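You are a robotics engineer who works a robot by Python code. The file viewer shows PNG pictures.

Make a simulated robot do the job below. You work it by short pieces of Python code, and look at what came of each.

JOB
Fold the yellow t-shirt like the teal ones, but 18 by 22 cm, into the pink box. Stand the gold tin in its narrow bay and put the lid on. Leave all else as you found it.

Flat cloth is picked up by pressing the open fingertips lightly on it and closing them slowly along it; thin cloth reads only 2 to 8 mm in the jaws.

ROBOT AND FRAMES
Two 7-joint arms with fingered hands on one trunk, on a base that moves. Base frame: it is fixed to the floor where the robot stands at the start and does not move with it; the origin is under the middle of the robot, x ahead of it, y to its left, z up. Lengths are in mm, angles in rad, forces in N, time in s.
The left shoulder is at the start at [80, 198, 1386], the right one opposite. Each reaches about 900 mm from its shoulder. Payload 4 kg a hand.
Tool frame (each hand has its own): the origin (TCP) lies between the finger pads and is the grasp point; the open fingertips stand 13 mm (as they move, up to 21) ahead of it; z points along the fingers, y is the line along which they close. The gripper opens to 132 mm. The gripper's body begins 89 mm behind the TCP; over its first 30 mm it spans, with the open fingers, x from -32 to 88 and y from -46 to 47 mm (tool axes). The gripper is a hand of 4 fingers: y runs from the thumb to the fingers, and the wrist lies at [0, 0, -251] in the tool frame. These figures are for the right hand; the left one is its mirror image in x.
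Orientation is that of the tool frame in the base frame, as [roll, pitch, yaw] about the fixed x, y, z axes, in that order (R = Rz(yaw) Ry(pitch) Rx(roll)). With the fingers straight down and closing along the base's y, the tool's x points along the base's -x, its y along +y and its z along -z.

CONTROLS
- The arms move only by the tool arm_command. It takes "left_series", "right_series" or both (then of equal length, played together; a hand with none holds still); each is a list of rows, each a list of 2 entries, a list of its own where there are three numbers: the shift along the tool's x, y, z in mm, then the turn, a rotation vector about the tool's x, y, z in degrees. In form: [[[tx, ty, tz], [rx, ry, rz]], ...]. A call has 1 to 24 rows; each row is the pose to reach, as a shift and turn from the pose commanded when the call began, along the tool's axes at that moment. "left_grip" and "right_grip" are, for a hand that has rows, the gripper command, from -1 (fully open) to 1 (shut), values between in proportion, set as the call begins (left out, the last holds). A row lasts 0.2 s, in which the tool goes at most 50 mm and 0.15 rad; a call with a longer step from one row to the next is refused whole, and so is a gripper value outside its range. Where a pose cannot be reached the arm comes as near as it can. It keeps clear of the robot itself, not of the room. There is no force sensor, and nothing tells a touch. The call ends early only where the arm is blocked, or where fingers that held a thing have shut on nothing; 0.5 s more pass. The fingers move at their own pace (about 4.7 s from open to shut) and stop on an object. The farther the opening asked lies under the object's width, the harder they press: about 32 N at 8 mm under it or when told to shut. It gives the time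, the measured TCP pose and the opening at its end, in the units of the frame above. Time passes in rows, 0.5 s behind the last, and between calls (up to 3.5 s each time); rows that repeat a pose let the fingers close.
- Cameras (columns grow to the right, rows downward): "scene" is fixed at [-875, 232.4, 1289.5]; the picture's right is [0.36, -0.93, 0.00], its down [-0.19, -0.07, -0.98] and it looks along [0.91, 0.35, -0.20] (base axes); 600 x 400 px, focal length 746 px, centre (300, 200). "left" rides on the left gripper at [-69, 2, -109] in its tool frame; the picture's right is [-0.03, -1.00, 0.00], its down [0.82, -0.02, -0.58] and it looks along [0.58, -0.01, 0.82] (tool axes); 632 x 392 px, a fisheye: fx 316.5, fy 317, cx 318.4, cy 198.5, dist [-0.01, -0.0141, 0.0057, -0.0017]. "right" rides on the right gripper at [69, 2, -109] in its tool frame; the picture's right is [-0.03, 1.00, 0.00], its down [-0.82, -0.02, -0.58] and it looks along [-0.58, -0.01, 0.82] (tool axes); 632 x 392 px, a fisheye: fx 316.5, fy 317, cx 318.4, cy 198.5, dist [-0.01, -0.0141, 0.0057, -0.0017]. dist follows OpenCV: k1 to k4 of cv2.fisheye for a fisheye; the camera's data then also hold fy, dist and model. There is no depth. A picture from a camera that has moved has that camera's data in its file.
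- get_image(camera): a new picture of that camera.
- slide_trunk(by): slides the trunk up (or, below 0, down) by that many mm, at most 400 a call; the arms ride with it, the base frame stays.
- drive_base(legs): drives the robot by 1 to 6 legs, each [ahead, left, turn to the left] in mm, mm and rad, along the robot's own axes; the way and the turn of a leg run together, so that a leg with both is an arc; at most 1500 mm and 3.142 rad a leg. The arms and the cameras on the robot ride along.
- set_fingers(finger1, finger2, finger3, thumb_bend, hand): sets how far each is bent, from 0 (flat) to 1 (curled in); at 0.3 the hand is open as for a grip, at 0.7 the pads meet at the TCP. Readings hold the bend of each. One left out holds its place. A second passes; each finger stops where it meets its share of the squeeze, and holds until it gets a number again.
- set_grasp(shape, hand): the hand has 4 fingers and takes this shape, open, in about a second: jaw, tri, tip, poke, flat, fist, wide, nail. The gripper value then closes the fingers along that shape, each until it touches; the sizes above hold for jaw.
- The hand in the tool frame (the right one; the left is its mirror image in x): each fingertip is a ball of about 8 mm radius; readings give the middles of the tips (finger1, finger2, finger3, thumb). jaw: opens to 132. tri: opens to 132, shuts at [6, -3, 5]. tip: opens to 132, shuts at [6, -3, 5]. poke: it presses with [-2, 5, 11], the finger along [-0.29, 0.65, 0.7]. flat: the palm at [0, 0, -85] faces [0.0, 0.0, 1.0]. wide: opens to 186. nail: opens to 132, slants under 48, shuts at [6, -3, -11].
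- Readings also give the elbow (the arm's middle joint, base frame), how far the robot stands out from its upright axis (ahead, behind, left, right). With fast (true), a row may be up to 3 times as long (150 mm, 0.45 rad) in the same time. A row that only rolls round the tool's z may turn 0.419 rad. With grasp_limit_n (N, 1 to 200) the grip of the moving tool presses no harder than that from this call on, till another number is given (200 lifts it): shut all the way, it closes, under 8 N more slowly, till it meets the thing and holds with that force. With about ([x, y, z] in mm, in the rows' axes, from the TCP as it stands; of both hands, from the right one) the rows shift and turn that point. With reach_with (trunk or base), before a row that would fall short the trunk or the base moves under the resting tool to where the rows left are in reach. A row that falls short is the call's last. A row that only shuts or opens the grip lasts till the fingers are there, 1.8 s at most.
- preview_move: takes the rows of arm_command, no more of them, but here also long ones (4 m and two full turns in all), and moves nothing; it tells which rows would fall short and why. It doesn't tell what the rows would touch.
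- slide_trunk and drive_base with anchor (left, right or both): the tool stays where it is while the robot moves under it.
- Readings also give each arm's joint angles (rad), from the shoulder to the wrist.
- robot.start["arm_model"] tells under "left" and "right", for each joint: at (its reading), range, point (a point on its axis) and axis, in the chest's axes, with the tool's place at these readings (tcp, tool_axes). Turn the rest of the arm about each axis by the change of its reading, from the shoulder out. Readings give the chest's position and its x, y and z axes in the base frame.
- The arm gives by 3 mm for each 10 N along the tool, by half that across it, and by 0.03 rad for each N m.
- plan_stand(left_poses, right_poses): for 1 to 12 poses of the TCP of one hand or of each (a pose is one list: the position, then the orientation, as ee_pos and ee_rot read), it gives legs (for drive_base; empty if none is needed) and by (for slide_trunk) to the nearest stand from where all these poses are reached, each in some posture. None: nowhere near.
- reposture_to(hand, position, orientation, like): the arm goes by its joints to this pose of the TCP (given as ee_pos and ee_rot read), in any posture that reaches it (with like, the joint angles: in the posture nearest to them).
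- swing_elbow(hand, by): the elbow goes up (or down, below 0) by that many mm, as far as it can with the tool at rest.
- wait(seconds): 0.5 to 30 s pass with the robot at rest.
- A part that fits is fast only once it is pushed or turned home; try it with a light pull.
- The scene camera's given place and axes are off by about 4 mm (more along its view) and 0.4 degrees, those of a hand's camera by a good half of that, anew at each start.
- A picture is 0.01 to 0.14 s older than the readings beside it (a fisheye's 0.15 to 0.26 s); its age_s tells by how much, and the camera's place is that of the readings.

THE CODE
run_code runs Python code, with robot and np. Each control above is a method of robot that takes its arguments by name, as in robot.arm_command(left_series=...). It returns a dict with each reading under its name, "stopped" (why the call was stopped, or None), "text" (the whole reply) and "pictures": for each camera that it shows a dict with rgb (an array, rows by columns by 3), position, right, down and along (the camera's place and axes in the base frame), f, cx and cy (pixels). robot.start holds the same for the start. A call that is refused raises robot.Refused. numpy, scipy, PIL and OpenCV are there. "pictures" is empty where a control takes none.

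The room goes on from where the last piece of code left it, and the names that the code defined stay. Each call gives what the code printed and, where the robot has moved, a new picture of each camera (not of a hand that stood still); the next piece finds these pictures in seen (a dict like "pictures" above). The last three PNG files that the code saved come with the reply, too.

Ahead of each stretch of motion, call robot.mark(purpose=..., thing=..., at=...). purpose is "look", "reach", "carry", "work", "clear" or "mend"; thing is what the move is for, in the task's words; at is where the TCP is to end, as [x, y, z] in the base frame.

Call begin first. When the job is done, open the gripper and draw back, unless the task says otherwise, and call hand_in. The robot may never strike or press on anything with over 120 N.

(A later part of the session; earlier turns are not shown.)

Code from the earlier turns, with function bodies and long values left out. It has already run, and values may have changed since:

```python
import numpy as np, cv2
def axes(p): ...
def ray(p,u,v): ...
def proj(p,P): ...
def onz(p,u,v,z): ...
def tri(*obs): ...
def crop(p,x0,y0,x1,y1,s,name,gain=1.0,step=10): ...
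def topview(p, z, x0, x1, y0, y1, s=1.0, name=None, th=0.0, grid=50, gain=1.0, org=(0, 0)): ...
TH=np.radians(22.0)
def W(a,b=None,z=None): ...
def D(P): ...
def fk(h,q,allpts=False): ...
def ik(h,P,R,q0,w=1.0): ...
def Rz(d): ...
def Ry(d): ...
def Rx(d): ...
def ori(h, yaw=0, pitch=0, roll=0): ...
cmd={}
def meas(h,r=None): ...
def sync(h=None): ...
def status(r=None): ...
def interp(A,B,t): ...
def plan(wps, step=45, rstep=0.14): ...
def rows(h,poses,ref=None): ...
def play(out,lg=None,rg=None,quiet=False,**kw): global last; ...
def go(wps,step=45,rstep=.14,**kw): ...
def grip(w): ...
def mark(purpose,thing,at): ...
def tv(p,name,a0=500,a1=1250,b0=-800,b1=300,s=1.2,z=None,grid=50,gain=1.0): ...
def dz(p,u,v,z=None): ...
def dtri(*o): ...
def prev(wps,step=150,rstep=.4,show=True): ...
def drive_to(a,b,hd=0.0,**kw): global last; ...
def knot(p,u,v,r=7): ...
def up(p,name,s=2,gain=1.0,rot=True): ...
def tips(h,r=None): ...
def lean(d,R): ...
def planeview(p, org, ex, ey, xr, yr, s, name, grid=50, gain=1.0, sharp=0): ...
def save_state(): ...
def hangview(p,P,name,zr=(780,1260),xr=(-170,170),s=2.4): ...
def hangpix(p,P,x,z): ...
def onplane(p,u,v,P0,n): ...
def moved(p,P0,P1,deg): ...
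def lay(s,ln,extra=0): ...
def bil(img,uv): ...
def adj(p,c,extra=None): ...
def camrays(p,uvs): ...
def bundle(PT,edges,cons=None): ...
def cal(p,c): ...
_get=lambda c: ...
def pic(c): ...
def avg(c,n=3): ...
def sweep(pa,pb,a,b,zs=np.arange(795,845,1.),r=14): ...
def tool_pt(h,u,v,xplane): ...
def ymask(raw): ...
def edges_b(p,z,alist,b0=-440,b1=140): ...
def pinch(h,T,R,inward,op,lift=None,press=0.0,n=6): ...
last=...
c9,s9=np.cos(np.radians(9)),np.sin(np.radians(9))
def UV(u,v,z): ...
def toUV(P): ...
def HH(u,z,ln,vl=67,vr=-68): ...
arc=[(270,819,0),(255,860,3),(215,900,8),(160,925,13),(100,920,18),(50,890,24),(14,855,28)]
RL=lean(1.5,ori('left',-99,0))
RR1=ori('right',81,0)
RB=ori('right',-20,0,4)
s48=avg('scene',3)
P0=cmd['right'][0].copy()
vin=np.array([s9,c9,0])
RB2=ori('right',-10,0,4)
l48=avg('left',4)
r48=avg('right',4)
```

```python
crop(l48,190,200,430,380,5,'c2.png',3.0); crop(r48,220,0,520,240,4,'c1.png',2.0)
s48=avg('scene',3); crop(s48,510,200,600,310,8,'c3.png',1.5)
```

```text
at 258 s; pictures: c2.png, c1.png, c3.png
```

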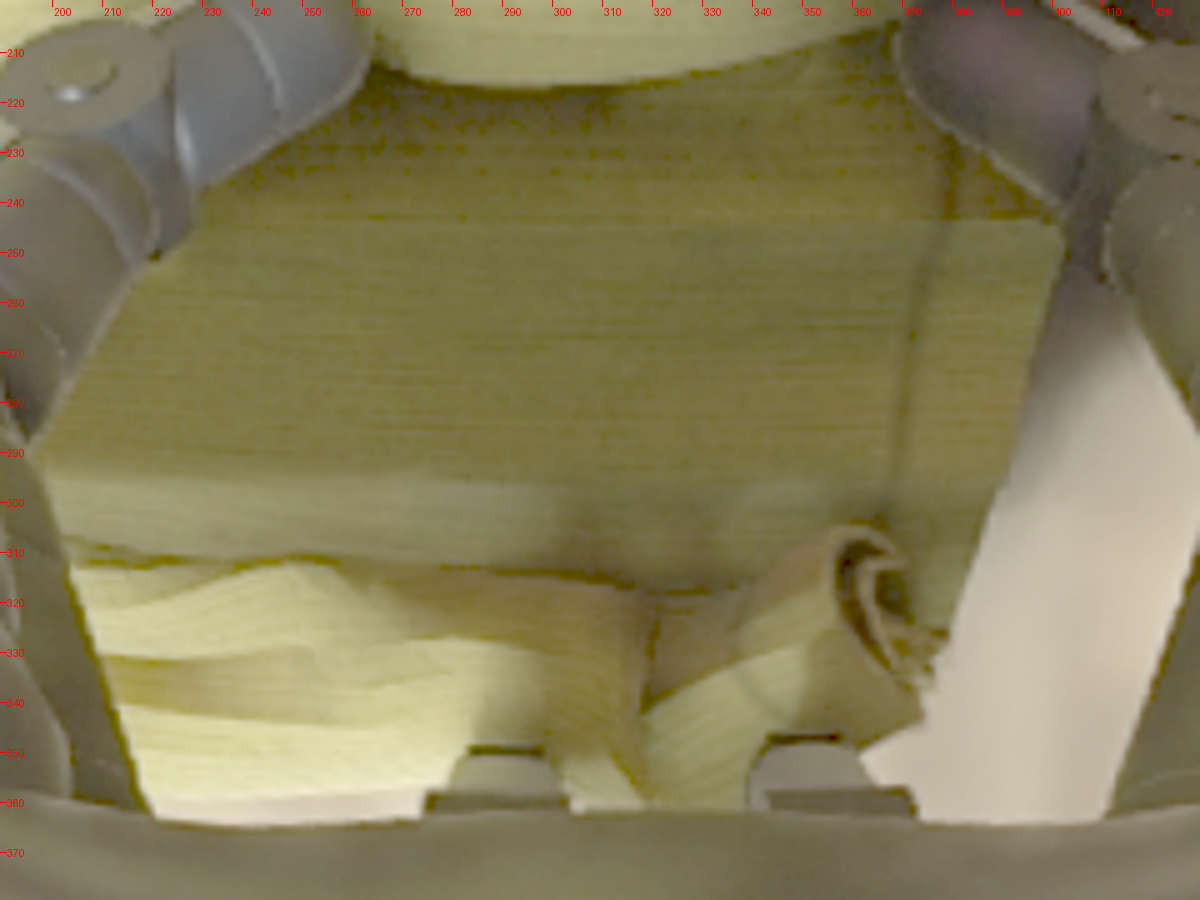

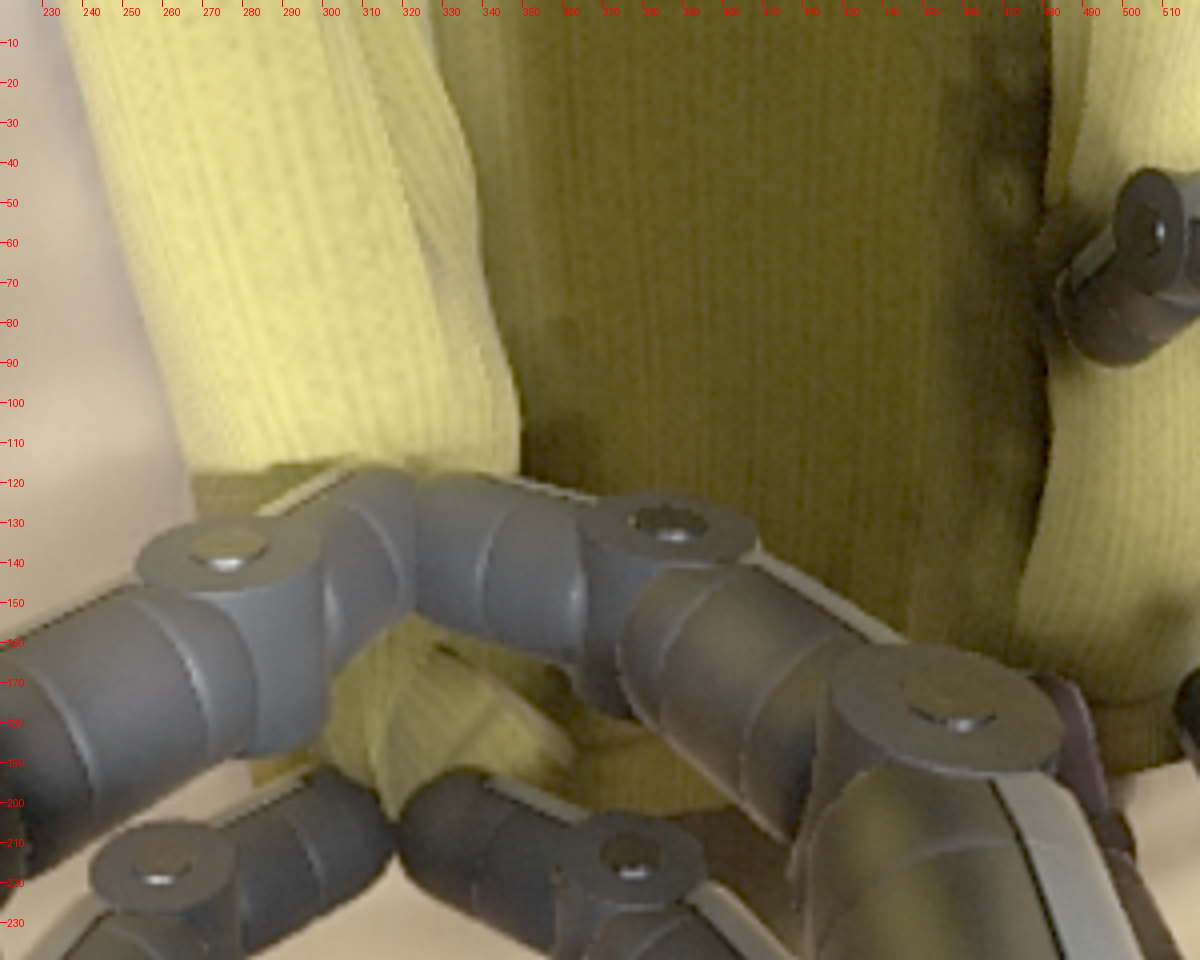

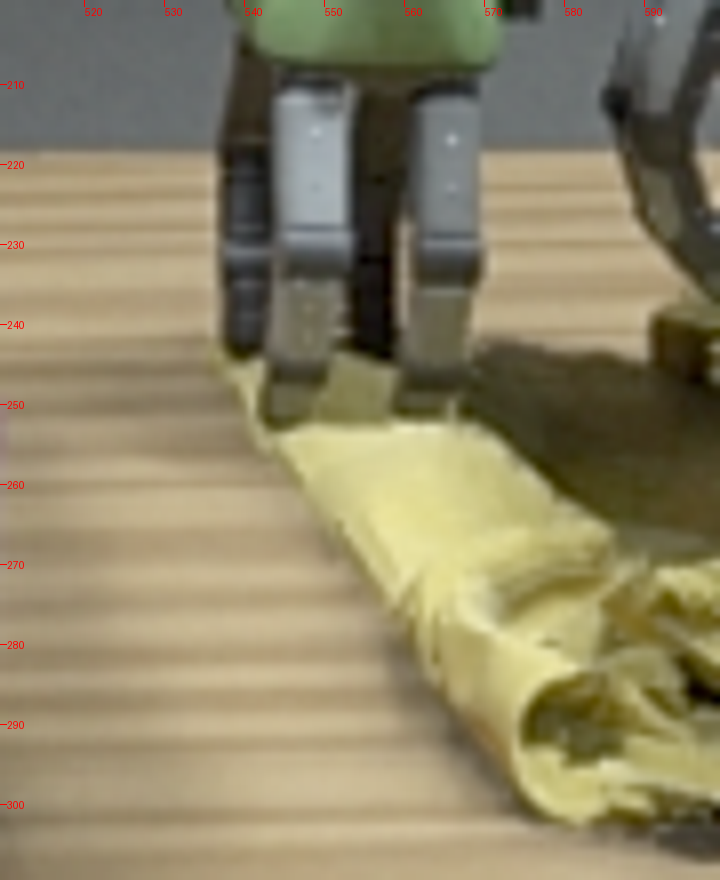

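```python
for u,v in [(210,311),(250,311),(280,314),(310,316),(335,318),(378,327),(374,337)]:
    P=dz(l48,u,v,804); print((u,v),np.round(P),toUV(P).round())
print(dtri((l48,361,305),(r48,364,190)))
print(dtri((l48,250,313),(r48,338,50)))
print(dtri((l48,318,342),(r48,326,160)))
for u,v in [(236,0),(250,60),(266,115),(282,195)]:
    P=dz(r48,u,v,815); print((u,v),np.round(P),toUV(P).round())
print([toUV(t).round() for t in tips('right')])
```

```text
(210, 311) [ 855. -174.  804.] [215. -52. 804.]
(250, 311) [ 885. -175.  804.] [245. -48. 804.]
(280, 314) [ 905. -181.  804.] [266. -51. 804.]
(310, 316) [ 925. -186.  804.] [287. -53. 804.]
(335, 318) [ 942. -192.  804.] [305. -56. 804.]
(378, 327) [ 973. -212.  804.] [339. -71. 804.]
(374, 337) [ 971. -227.  804.] [338. -86. 804.]
(array([ 961.6, -163.3,  816.1]), [1.5, 1.5])
(array([ 888. , -164.7,  812.6]), [0.9, 0.9])
(array([ 931.8, -180. ,  829.6]), [0.9, 0.9])
(236, 0) [ 853. -202.  815.] [219. -80. 815.]
(250, 60) [ 882. -204.  815.] [247. -77. 815.]
(266, 115) [ 910. -204.  815.] [275. -73. 815.]
(282, 195) [ 956. -208.  815.] [321. -70. 815.]
[array([276., -43., 846.]), array([311., -44., 843.]), array([312., -59., 841.]), array([275., -52., 843.])]
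at 258 s; pictures: none, as the robot has not moved
```

```python
P1=cmd['right'][0].copy()
go([dict(right=(P1-vin*19+[0,0,-16],RB2),step=9)])
l48=avg('left',3); r48=avg('right',3)
crop(l48,190,200,430,380,5,'c2.png',2.5); crop(r48,220,0,520,240,4,'c1.png',1.6)
for u,v in [(236,0),(250,60),(266,115),(282,195)]: pass
tv(r48,'tr.png',800,1050,-300,-20,3,z=812,grid=25,gain=1.4)
```

```text
left [946.1 -68.6 818.6] ypr [-99.   -0.2   1.5] w 47.6 jaw q [-0.17, 0.98, 0.09, 0.47, 0.57, -1.83, -2.56] elb [ 636.3  -18.7 1118. ] cmd err [ 2.1 -0.9  1.6]
right [ 929.6 -203.4  831.8] ypr [-10.1   0.1   4. ] w 0.0 jaw q [-0.24, 0.9, 0.18, 0.55, 2.58, 1.93, 1.36] elb [ 625.5 -293.7 1107. ] cmd err [-0.2  0.3 -0.7]
base [ 257.5 -166.8] 0.6 chest z 1260.1 t 262.9 stopped None
at 263 s; pictures: scene, right, c2.png, c1.png, tr.png
```

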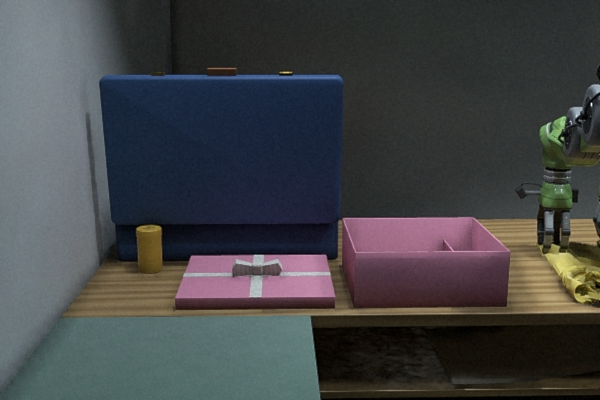

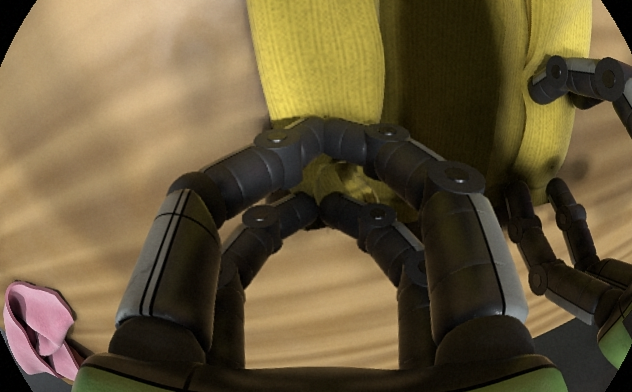

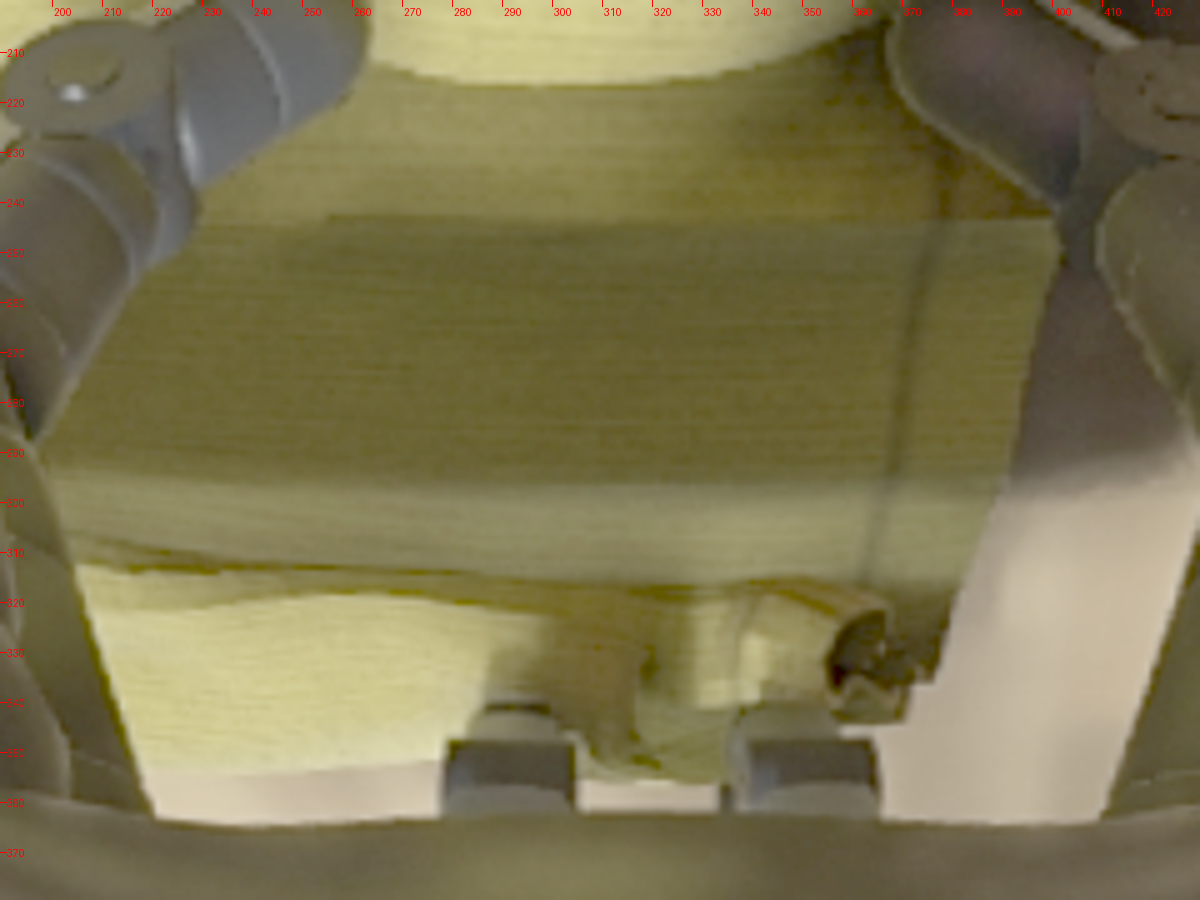

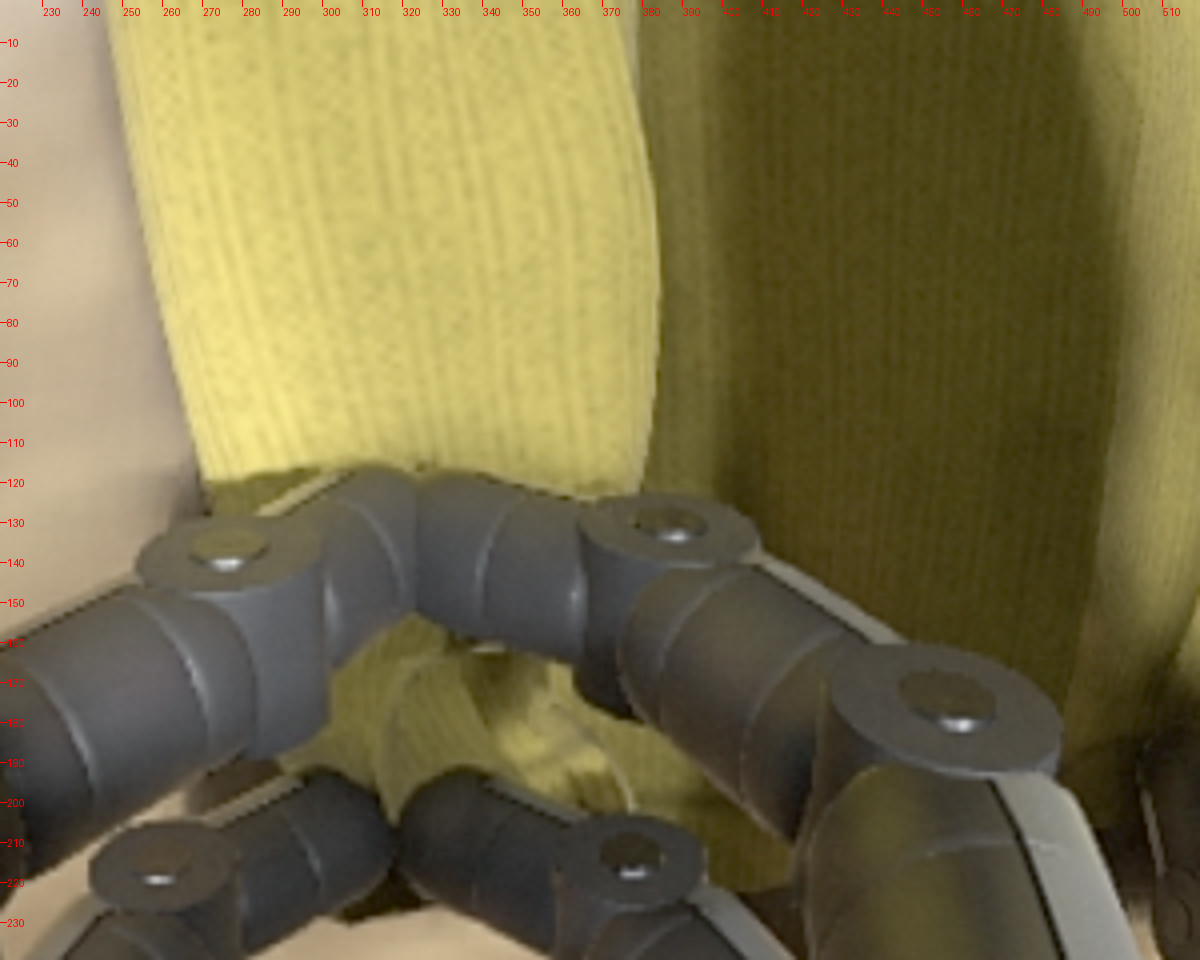

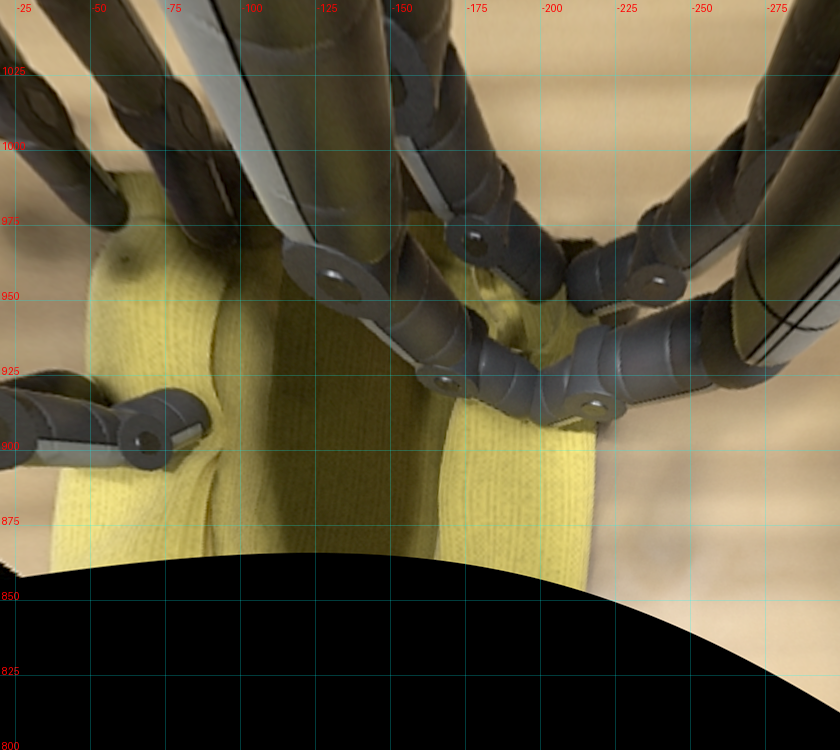

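```python
mark('reach','yellow t-shirt hem',UV(287,-70,858))
P2=cmd['right'][0].copy()
go([dict(right=(P2,RB2),n=3),dict(right=(P2+[0,0,26],RB2),step=13)],rg=grip(20),quiet=True)
go([dict(right=(UV(287,-95,866),ori('right',35,0,2))),dict(right=(UV(287,-72,858),RR1))],rg=grip(48))
l49=avg('left',3); r49=avg('right',3); up(r49,'r.png',gain=1.3); crop(l49,190,200,430,380,5,'c2.png',2.0)
tv(r49,'tr.png',750,1050,-300,0,3,z=812,grid=25,gain=1.4)
```

```text
left [946.  -68.6 818.4] ypr [-98.9  -0.2   1.5] w 48.2 jaw q [-0.17, 0.99, 0.06, 0.48, 0.57, -1.82, -2.56] elb [ 636.3  -18.7 1119. ] cmd err [ 2.  -0.8  1.4]
right [ 921.8 -203.7  857.5] ypr [81.1  0.2  0.1] w 48.0 jaw q [-0.26, 0.83, 0.42, 0.37, 2.49, 1.98, -0.23] elb [ 623.1 -286.3 1131. ] cmd err [-0.4  1.3 -0.5]
base [ 257.5 -166.8] 0.6 chest z 1262.0 t 268.1 stopped None
at 268 s; pictures: scene, right, r.png, c2.png, tr.png
```

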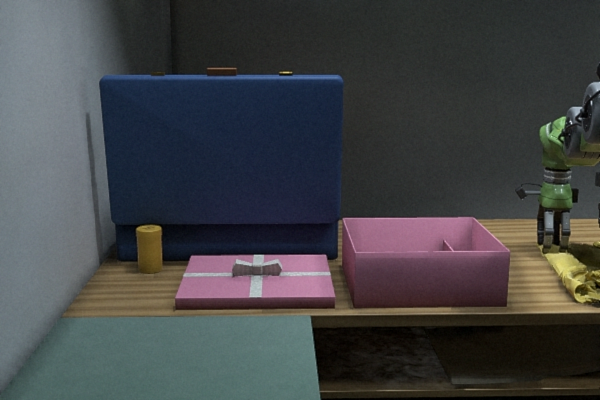

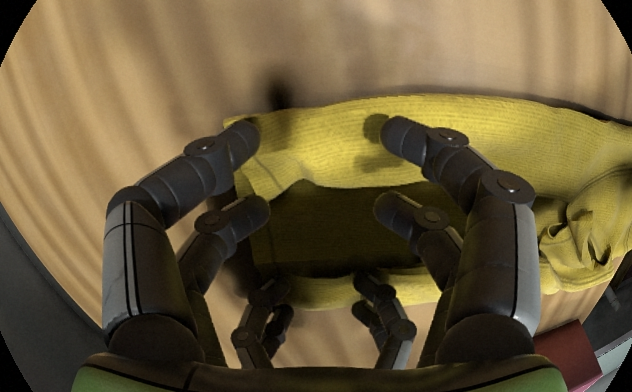

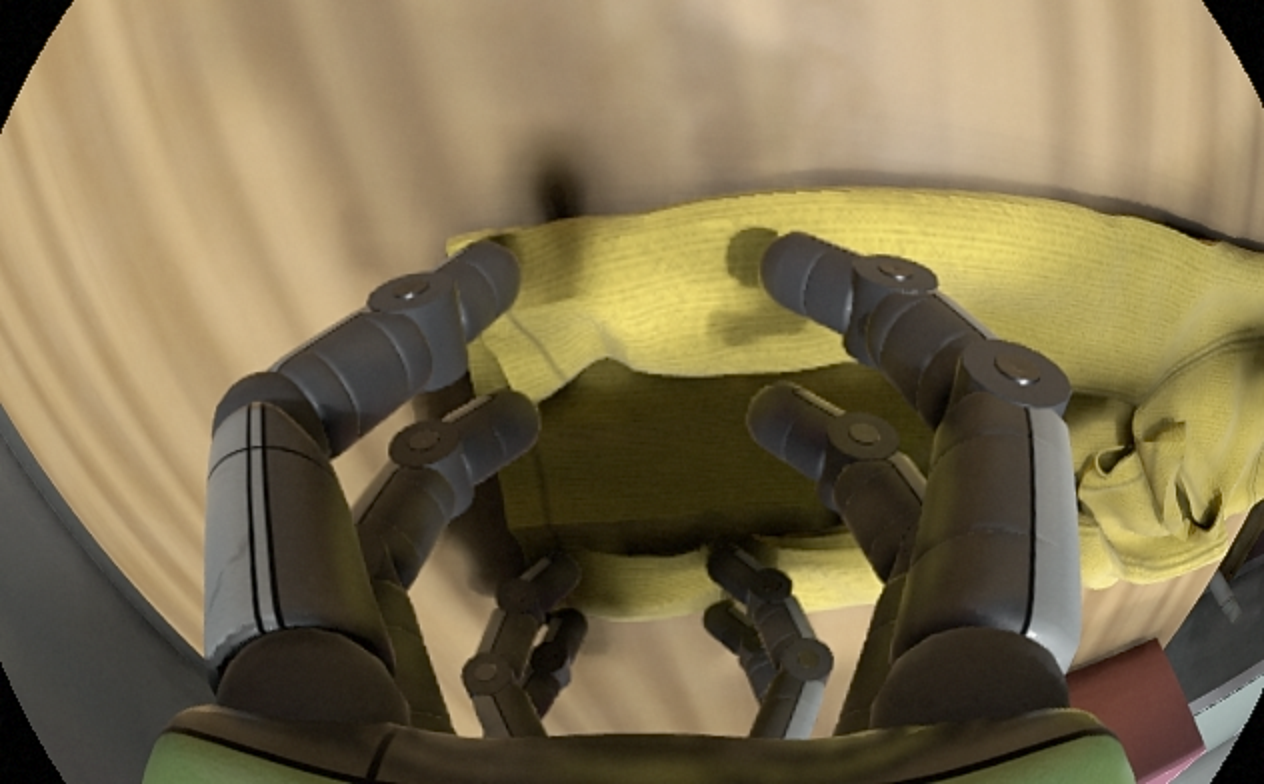

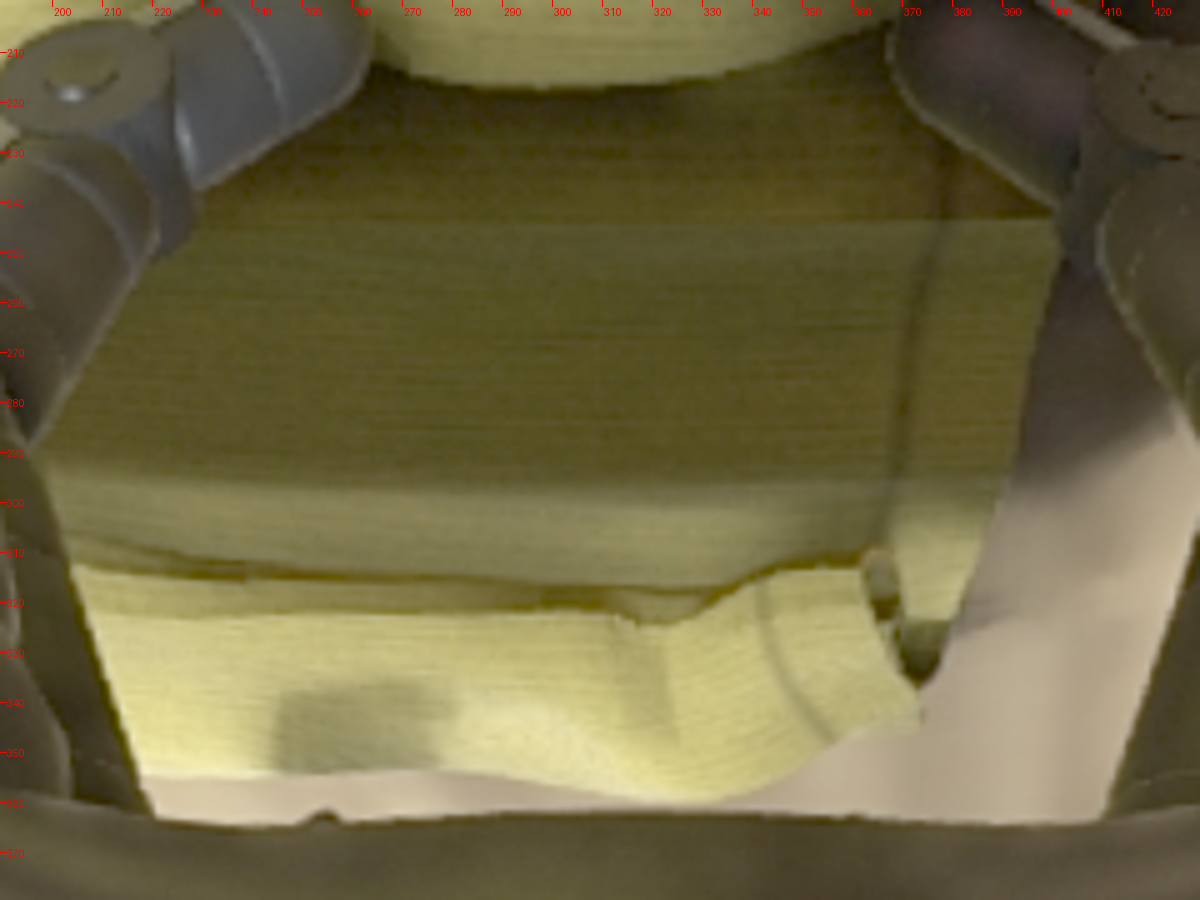

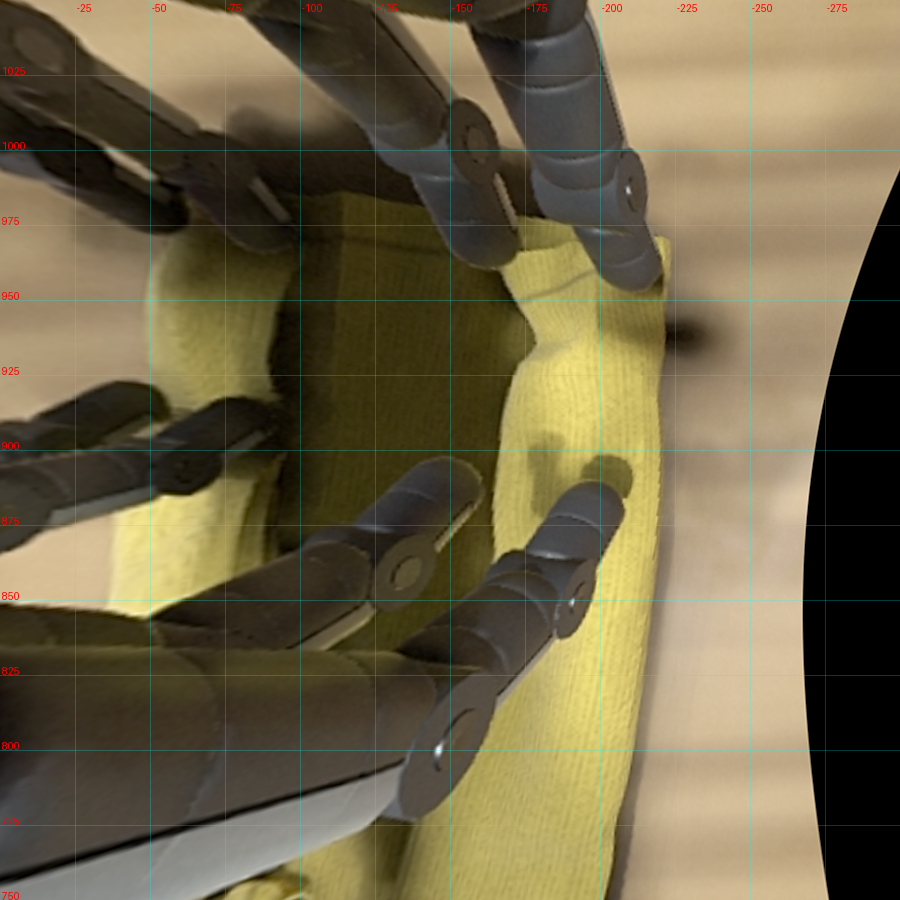

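```python
RR1=ori('right',82,0)
VR=-63
r=prev([dict(right=(UV(287,VR,840),RR1)),dict(right=(UV(287,VR,817),RR1)),dict(left=(UV(263,67,817),RL),right=(UV(263,VR,817),RR1))]+[HH(*x,vr=VR) for x in arc[1:]])
assert 'every row' in r['text']
mark('reach','yellow t-shirt hem',UV(287,VR,817))
go([dict(right=(UV(287,VR,838),RR1)),dict(right=(UV(287,VR,817),RR1),step=11)])
mark('work','yellow t-shirt hem',UV(263,VR,817))
E=dict(left=(UV(264,67,816.5),ori('left',-99,0)),right=(UV(264,VR,816.5),RR1))
go([dict(E,n=9),dict(E,n=3)],lg=1,rg=1)
print(last['left_fingertips'],last['right_fingertips'])
l50=avg('left',2); r50=avg('right',2); up(l50,'l.png',gain=1.3); up(r50,'r.png',gain=1.3)
```

```text
9 rows: every row is in reach
left [945.8 -68.6 818.7] ypr [-99.   -0.2   1.5] w 47.8 jaw q [-0.17, 1.0, 0.06, 0.48, 0.57, -1.82, -2.56] elb [ 636.3  -18.7 1119. ] cmd err [ 1.8 -0.9  1.7]
right [ 924.3 -195.4  819. ] ypr [82.   0.1 -0.2] w 48.1 jaw q [-0.28, 0.95, 0.2, 0.35, 2.58, 1.81, -0.14] elb [ 630.2 -279.4 1129.1] cmd err [0.7 0.7 2. ]
base [ 257.5 -166.8] 0.6 chest z 1262.1 t 269.3 stopped None
left [922.4 -64.8 818.8] ypr [-99.    0.2   0.4] w 0.0 jaw q [-0.17, 0.8, 0.22, 0.61, 0.66, -1.99, -2.48] elb [ 615.3  -14.6 1089. ] cmd err [ 1.1 -0.7  2.3]
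right [ 902.5 -191.5  819.9] ypr [82.1  0.2 -0.4] w 0.0 jaw q [-0.29, 0.73, 0.42, 0.45, 2.51, 1.93, -0.19] elb [ 605.3 -282.3 1101. ] cmd err [1.6 1.  3.4]
base [ 257.5 -166.8] 0.6 chest z 1262.1 t 272.2 stopped None
[[-18.1, 8.5, 5.4], [18.1, 8.6, 4.8], [17.8, -7.8, 5.3], [-18.3, -8.4, 6.0]] [[17.8, 8.5, 5.7], [-17.5, 9.5, 5.5], [-17.9, -8.0, 6.5], [17.8, -7.9, 5.7]]
at 272 s; pictures: scene, right, left, l.png, r.png
```

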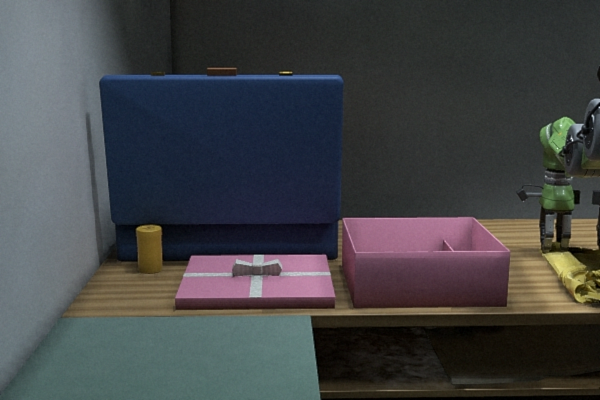

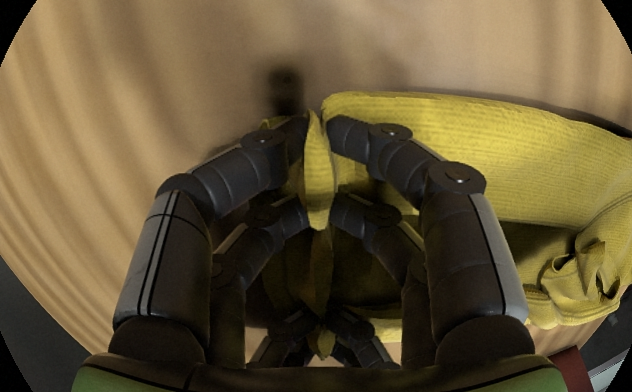

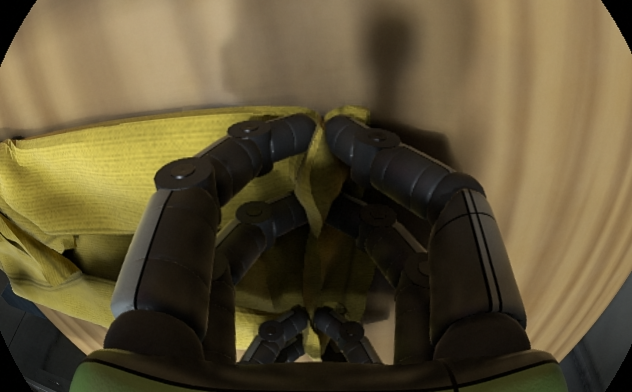

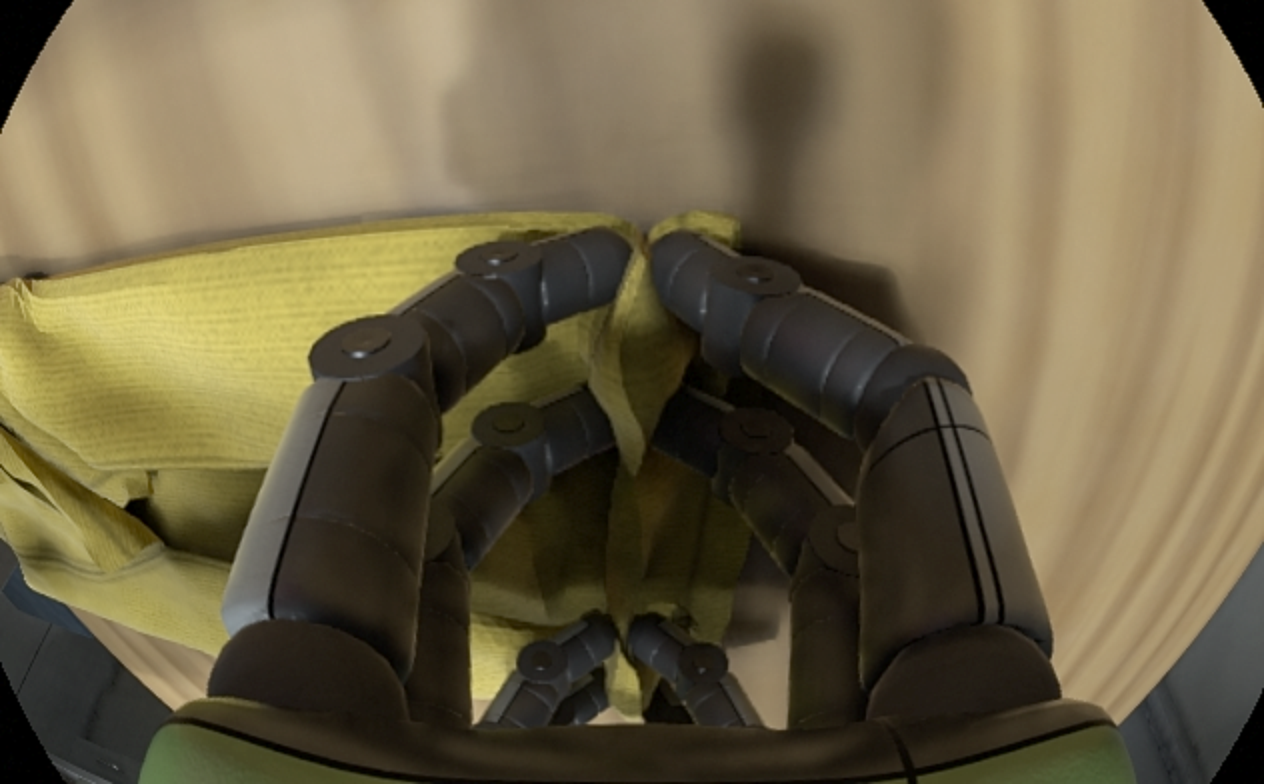

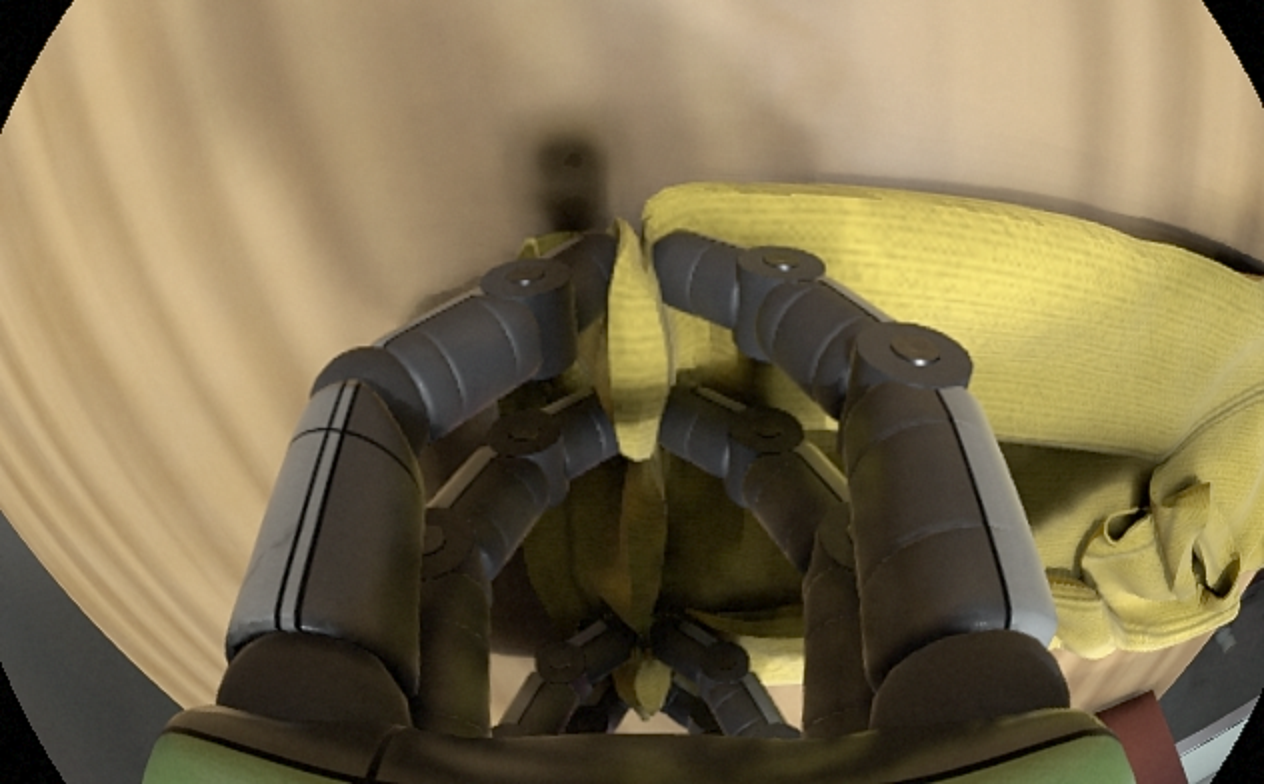

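```python
def HH(u,z,ln,dv=0): 
    Ra=Rz(-9)@Ry(-ln)@Rz(9)
    return dict(left=(UV(u,67+dv,z),Ra@ori('left',-99,0)),right=(UV(u,VR+dv,z),Ra@ori('right',82,0)))
mark('work','yellow t-shirt hem',UV(22,0,858))
arc=[(262,835,0,0),(250,860,3,0),(216,898,8,-1),(165,920,13,-2),(110,917,18,-3),(62,893,23,-3)]
go([HH(*x) for x in arc],step=24)
l51=avg('left',2); r51=avg('right',2); up(l51,'l.png',gain=1.3); up(r51,'r.png',gain=1.3)
s51=avg('scene',3); crop(s51,510,180,600,320,7,'c3.png',1.5)
```

```text
left [721.4 -35.1 892.4] ypr [-99.   -0.   22.7] w 0.0 jaw q [-0.18, -0.47, 0.89, 1.79, 0.81, -2.27, -2.31] elb [360.  26. 973.] cmd err [ 0.1  0.4 -0.6]
right [ 700.2 -164.2  891.9] ypr [ 82.1  -0.4 -22.8] w 0.0 jaw q [-0.68, -0.49, 1.19, 1.38, 2.04, 2.24, -0.09] elb [ 381.6 -328.9 1008. ] cmd err [-0.8 -0.4 -1.1]
base [ 257.5 -166.8] 0.6 chest z 1262.0 t 275.9 stopped None
at 276 s; pictures: scene, right, left, l.png, r.png, c3.png
```

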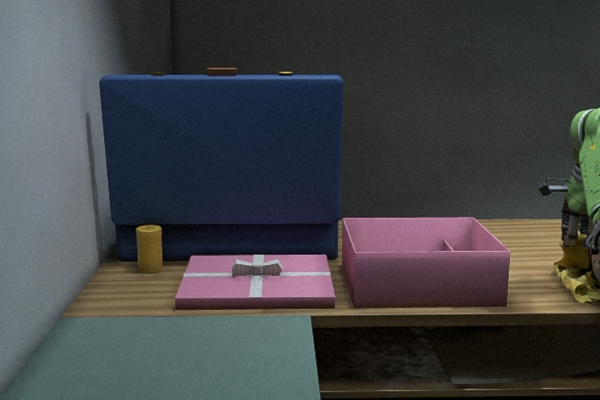

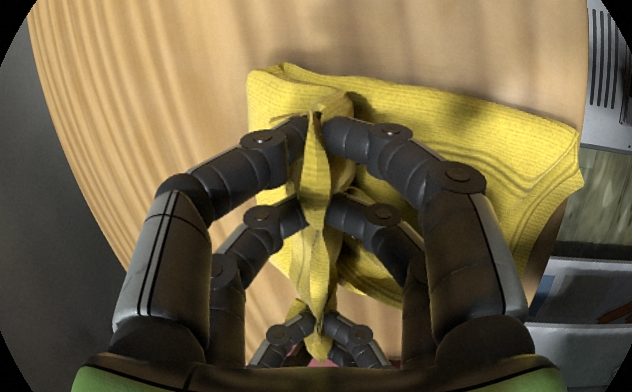

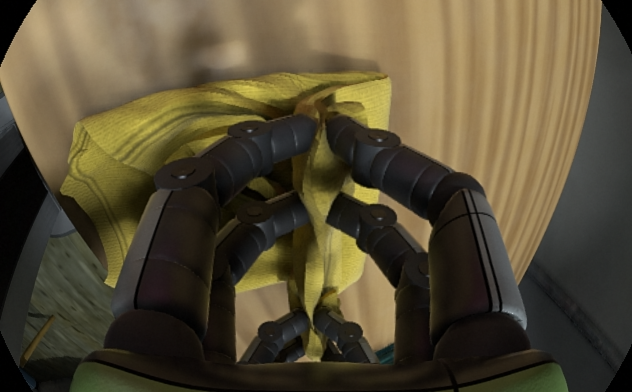

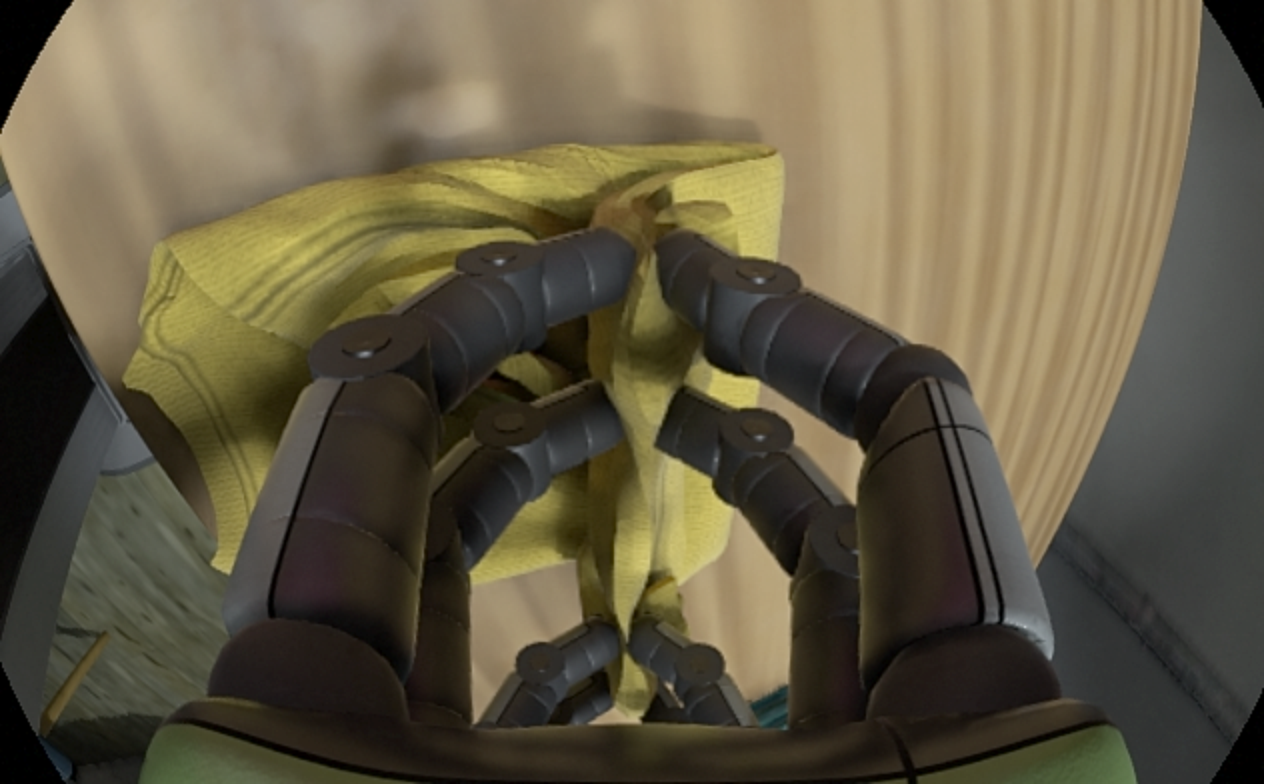

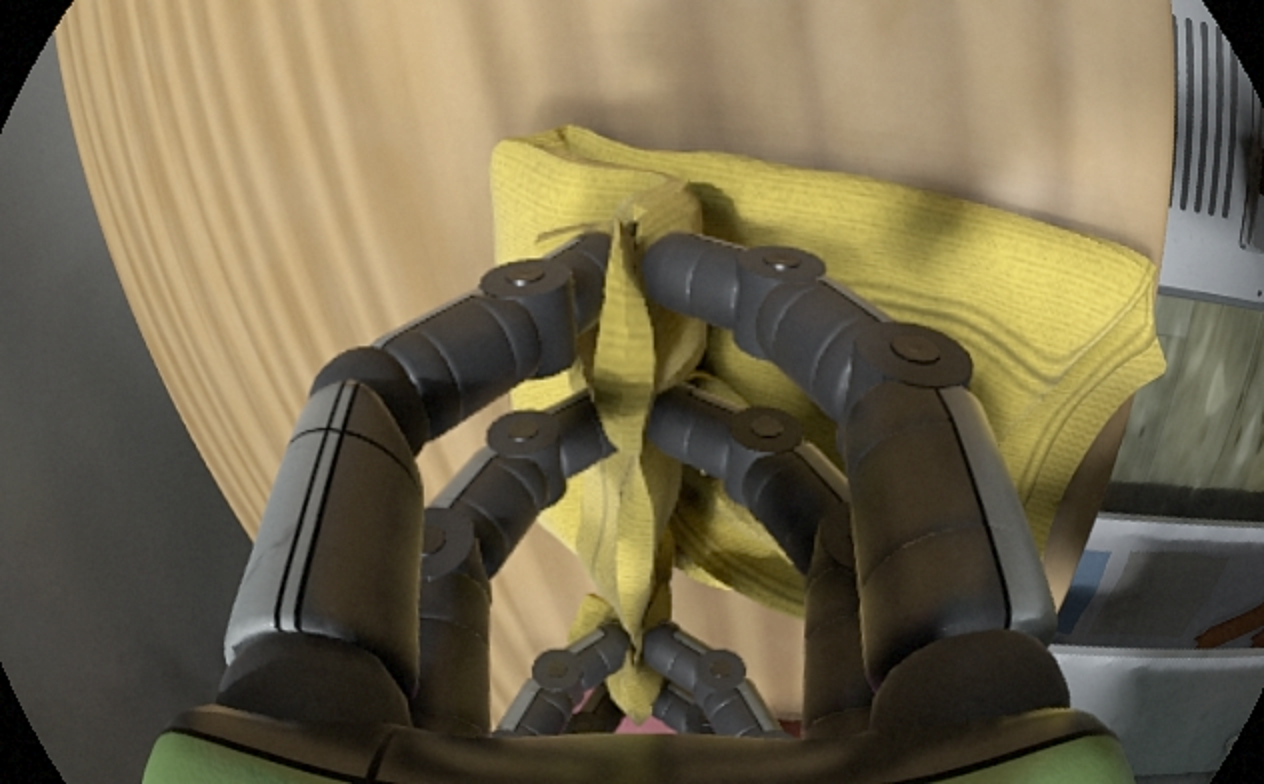

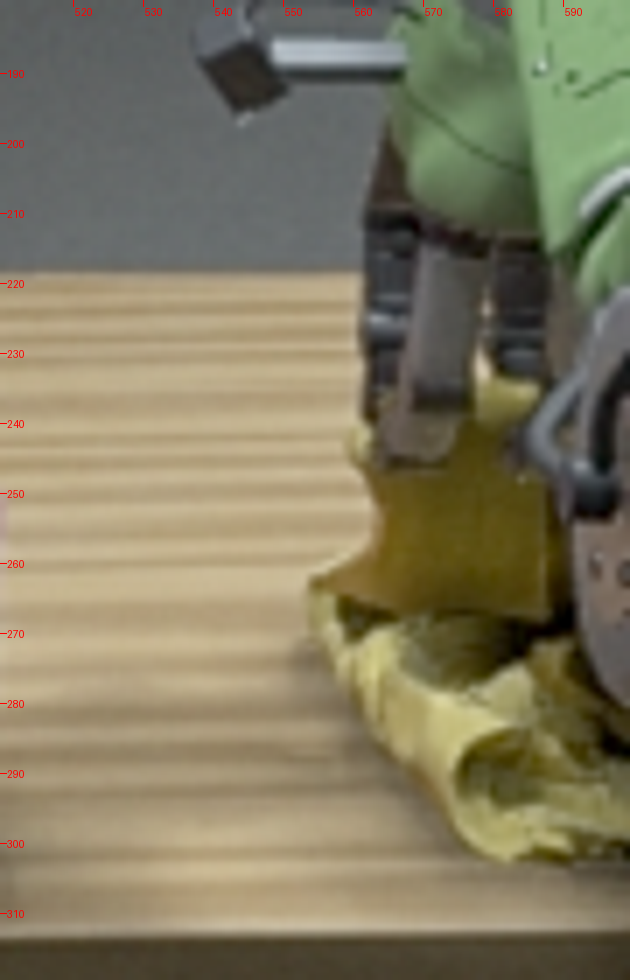

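```python
def tvu(p,name,u0=-130,u1=220,v0=-160,v1=160,s=3,z=815,gain=1.2,grid=20):
    # top view in strip coordinates
    uu=u1-(np.arange(int((u1-u0)*s))+.5)/s; vv=v1-(np.arange(int((v1-v0)*s))+.5)/s
    U,V=np.meshgrid(uu,vv,indexing='ij')
    A=650+U*c9+V*s9; B=-89-U*s9+V*c9
    return A,B
```

```text
at 276 s; pictures: none, as the robot has not moved
```

```python
ORG=W(650,-89,0)[:2]
def tvu(p,name,u0=-130,u1=200,v0=-150,v1=150,s=3,z=815,gain=1.3,grid=20):
    return topview(p,z,u0,u1,v0,v1,s,name,TH-np.radians(9),grid,gain,org=ORG)
tvu(l51,'tl.png',z=808); tvu(r51,'tr.png',z=808);
for nm,pl,pr in [('collar tip R',(108,286),(583,186))]:
    P=dtri((l51,*pl),(r51,*pr)); print(nm,P,toUV(P[0]).round())
for nm,p,px,z in [('fold R',r51,(247,78),830),('fold L',l51,(391,80),830),('Lshoulder',l51,(78,121),820),('Ltip',l51,(61,191),803),('Rshoulder',r51,(578,131),820),('Rtip',r51,(583,186),803)]:
    print(nm,toUV(dz(p,*px,z)).round(),toUV(dz(p,*px,z-15)).round())
```

```text
collar tip R (array([ 554.5, -127.5,  807.3]), [0.8, 0.8]) [-88. -53. 807.]
fold R [136. -90. 830.] [147. -85. 815.]
fold L [137.  88. 830.] [148.  83. 815.]
Lshoulder [-52.  88. 820.] [-58.  84. 805.]
Ltip [-89.  40. 803.] [-97.  32. 788.]
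Rshoulder [-65. -90. 820.] [-72. -86. 805.]
Rtip [-92. -51. 803.] [-101.  -44.  788.]
at 276 s; pictures: tl.png, tr.png
```

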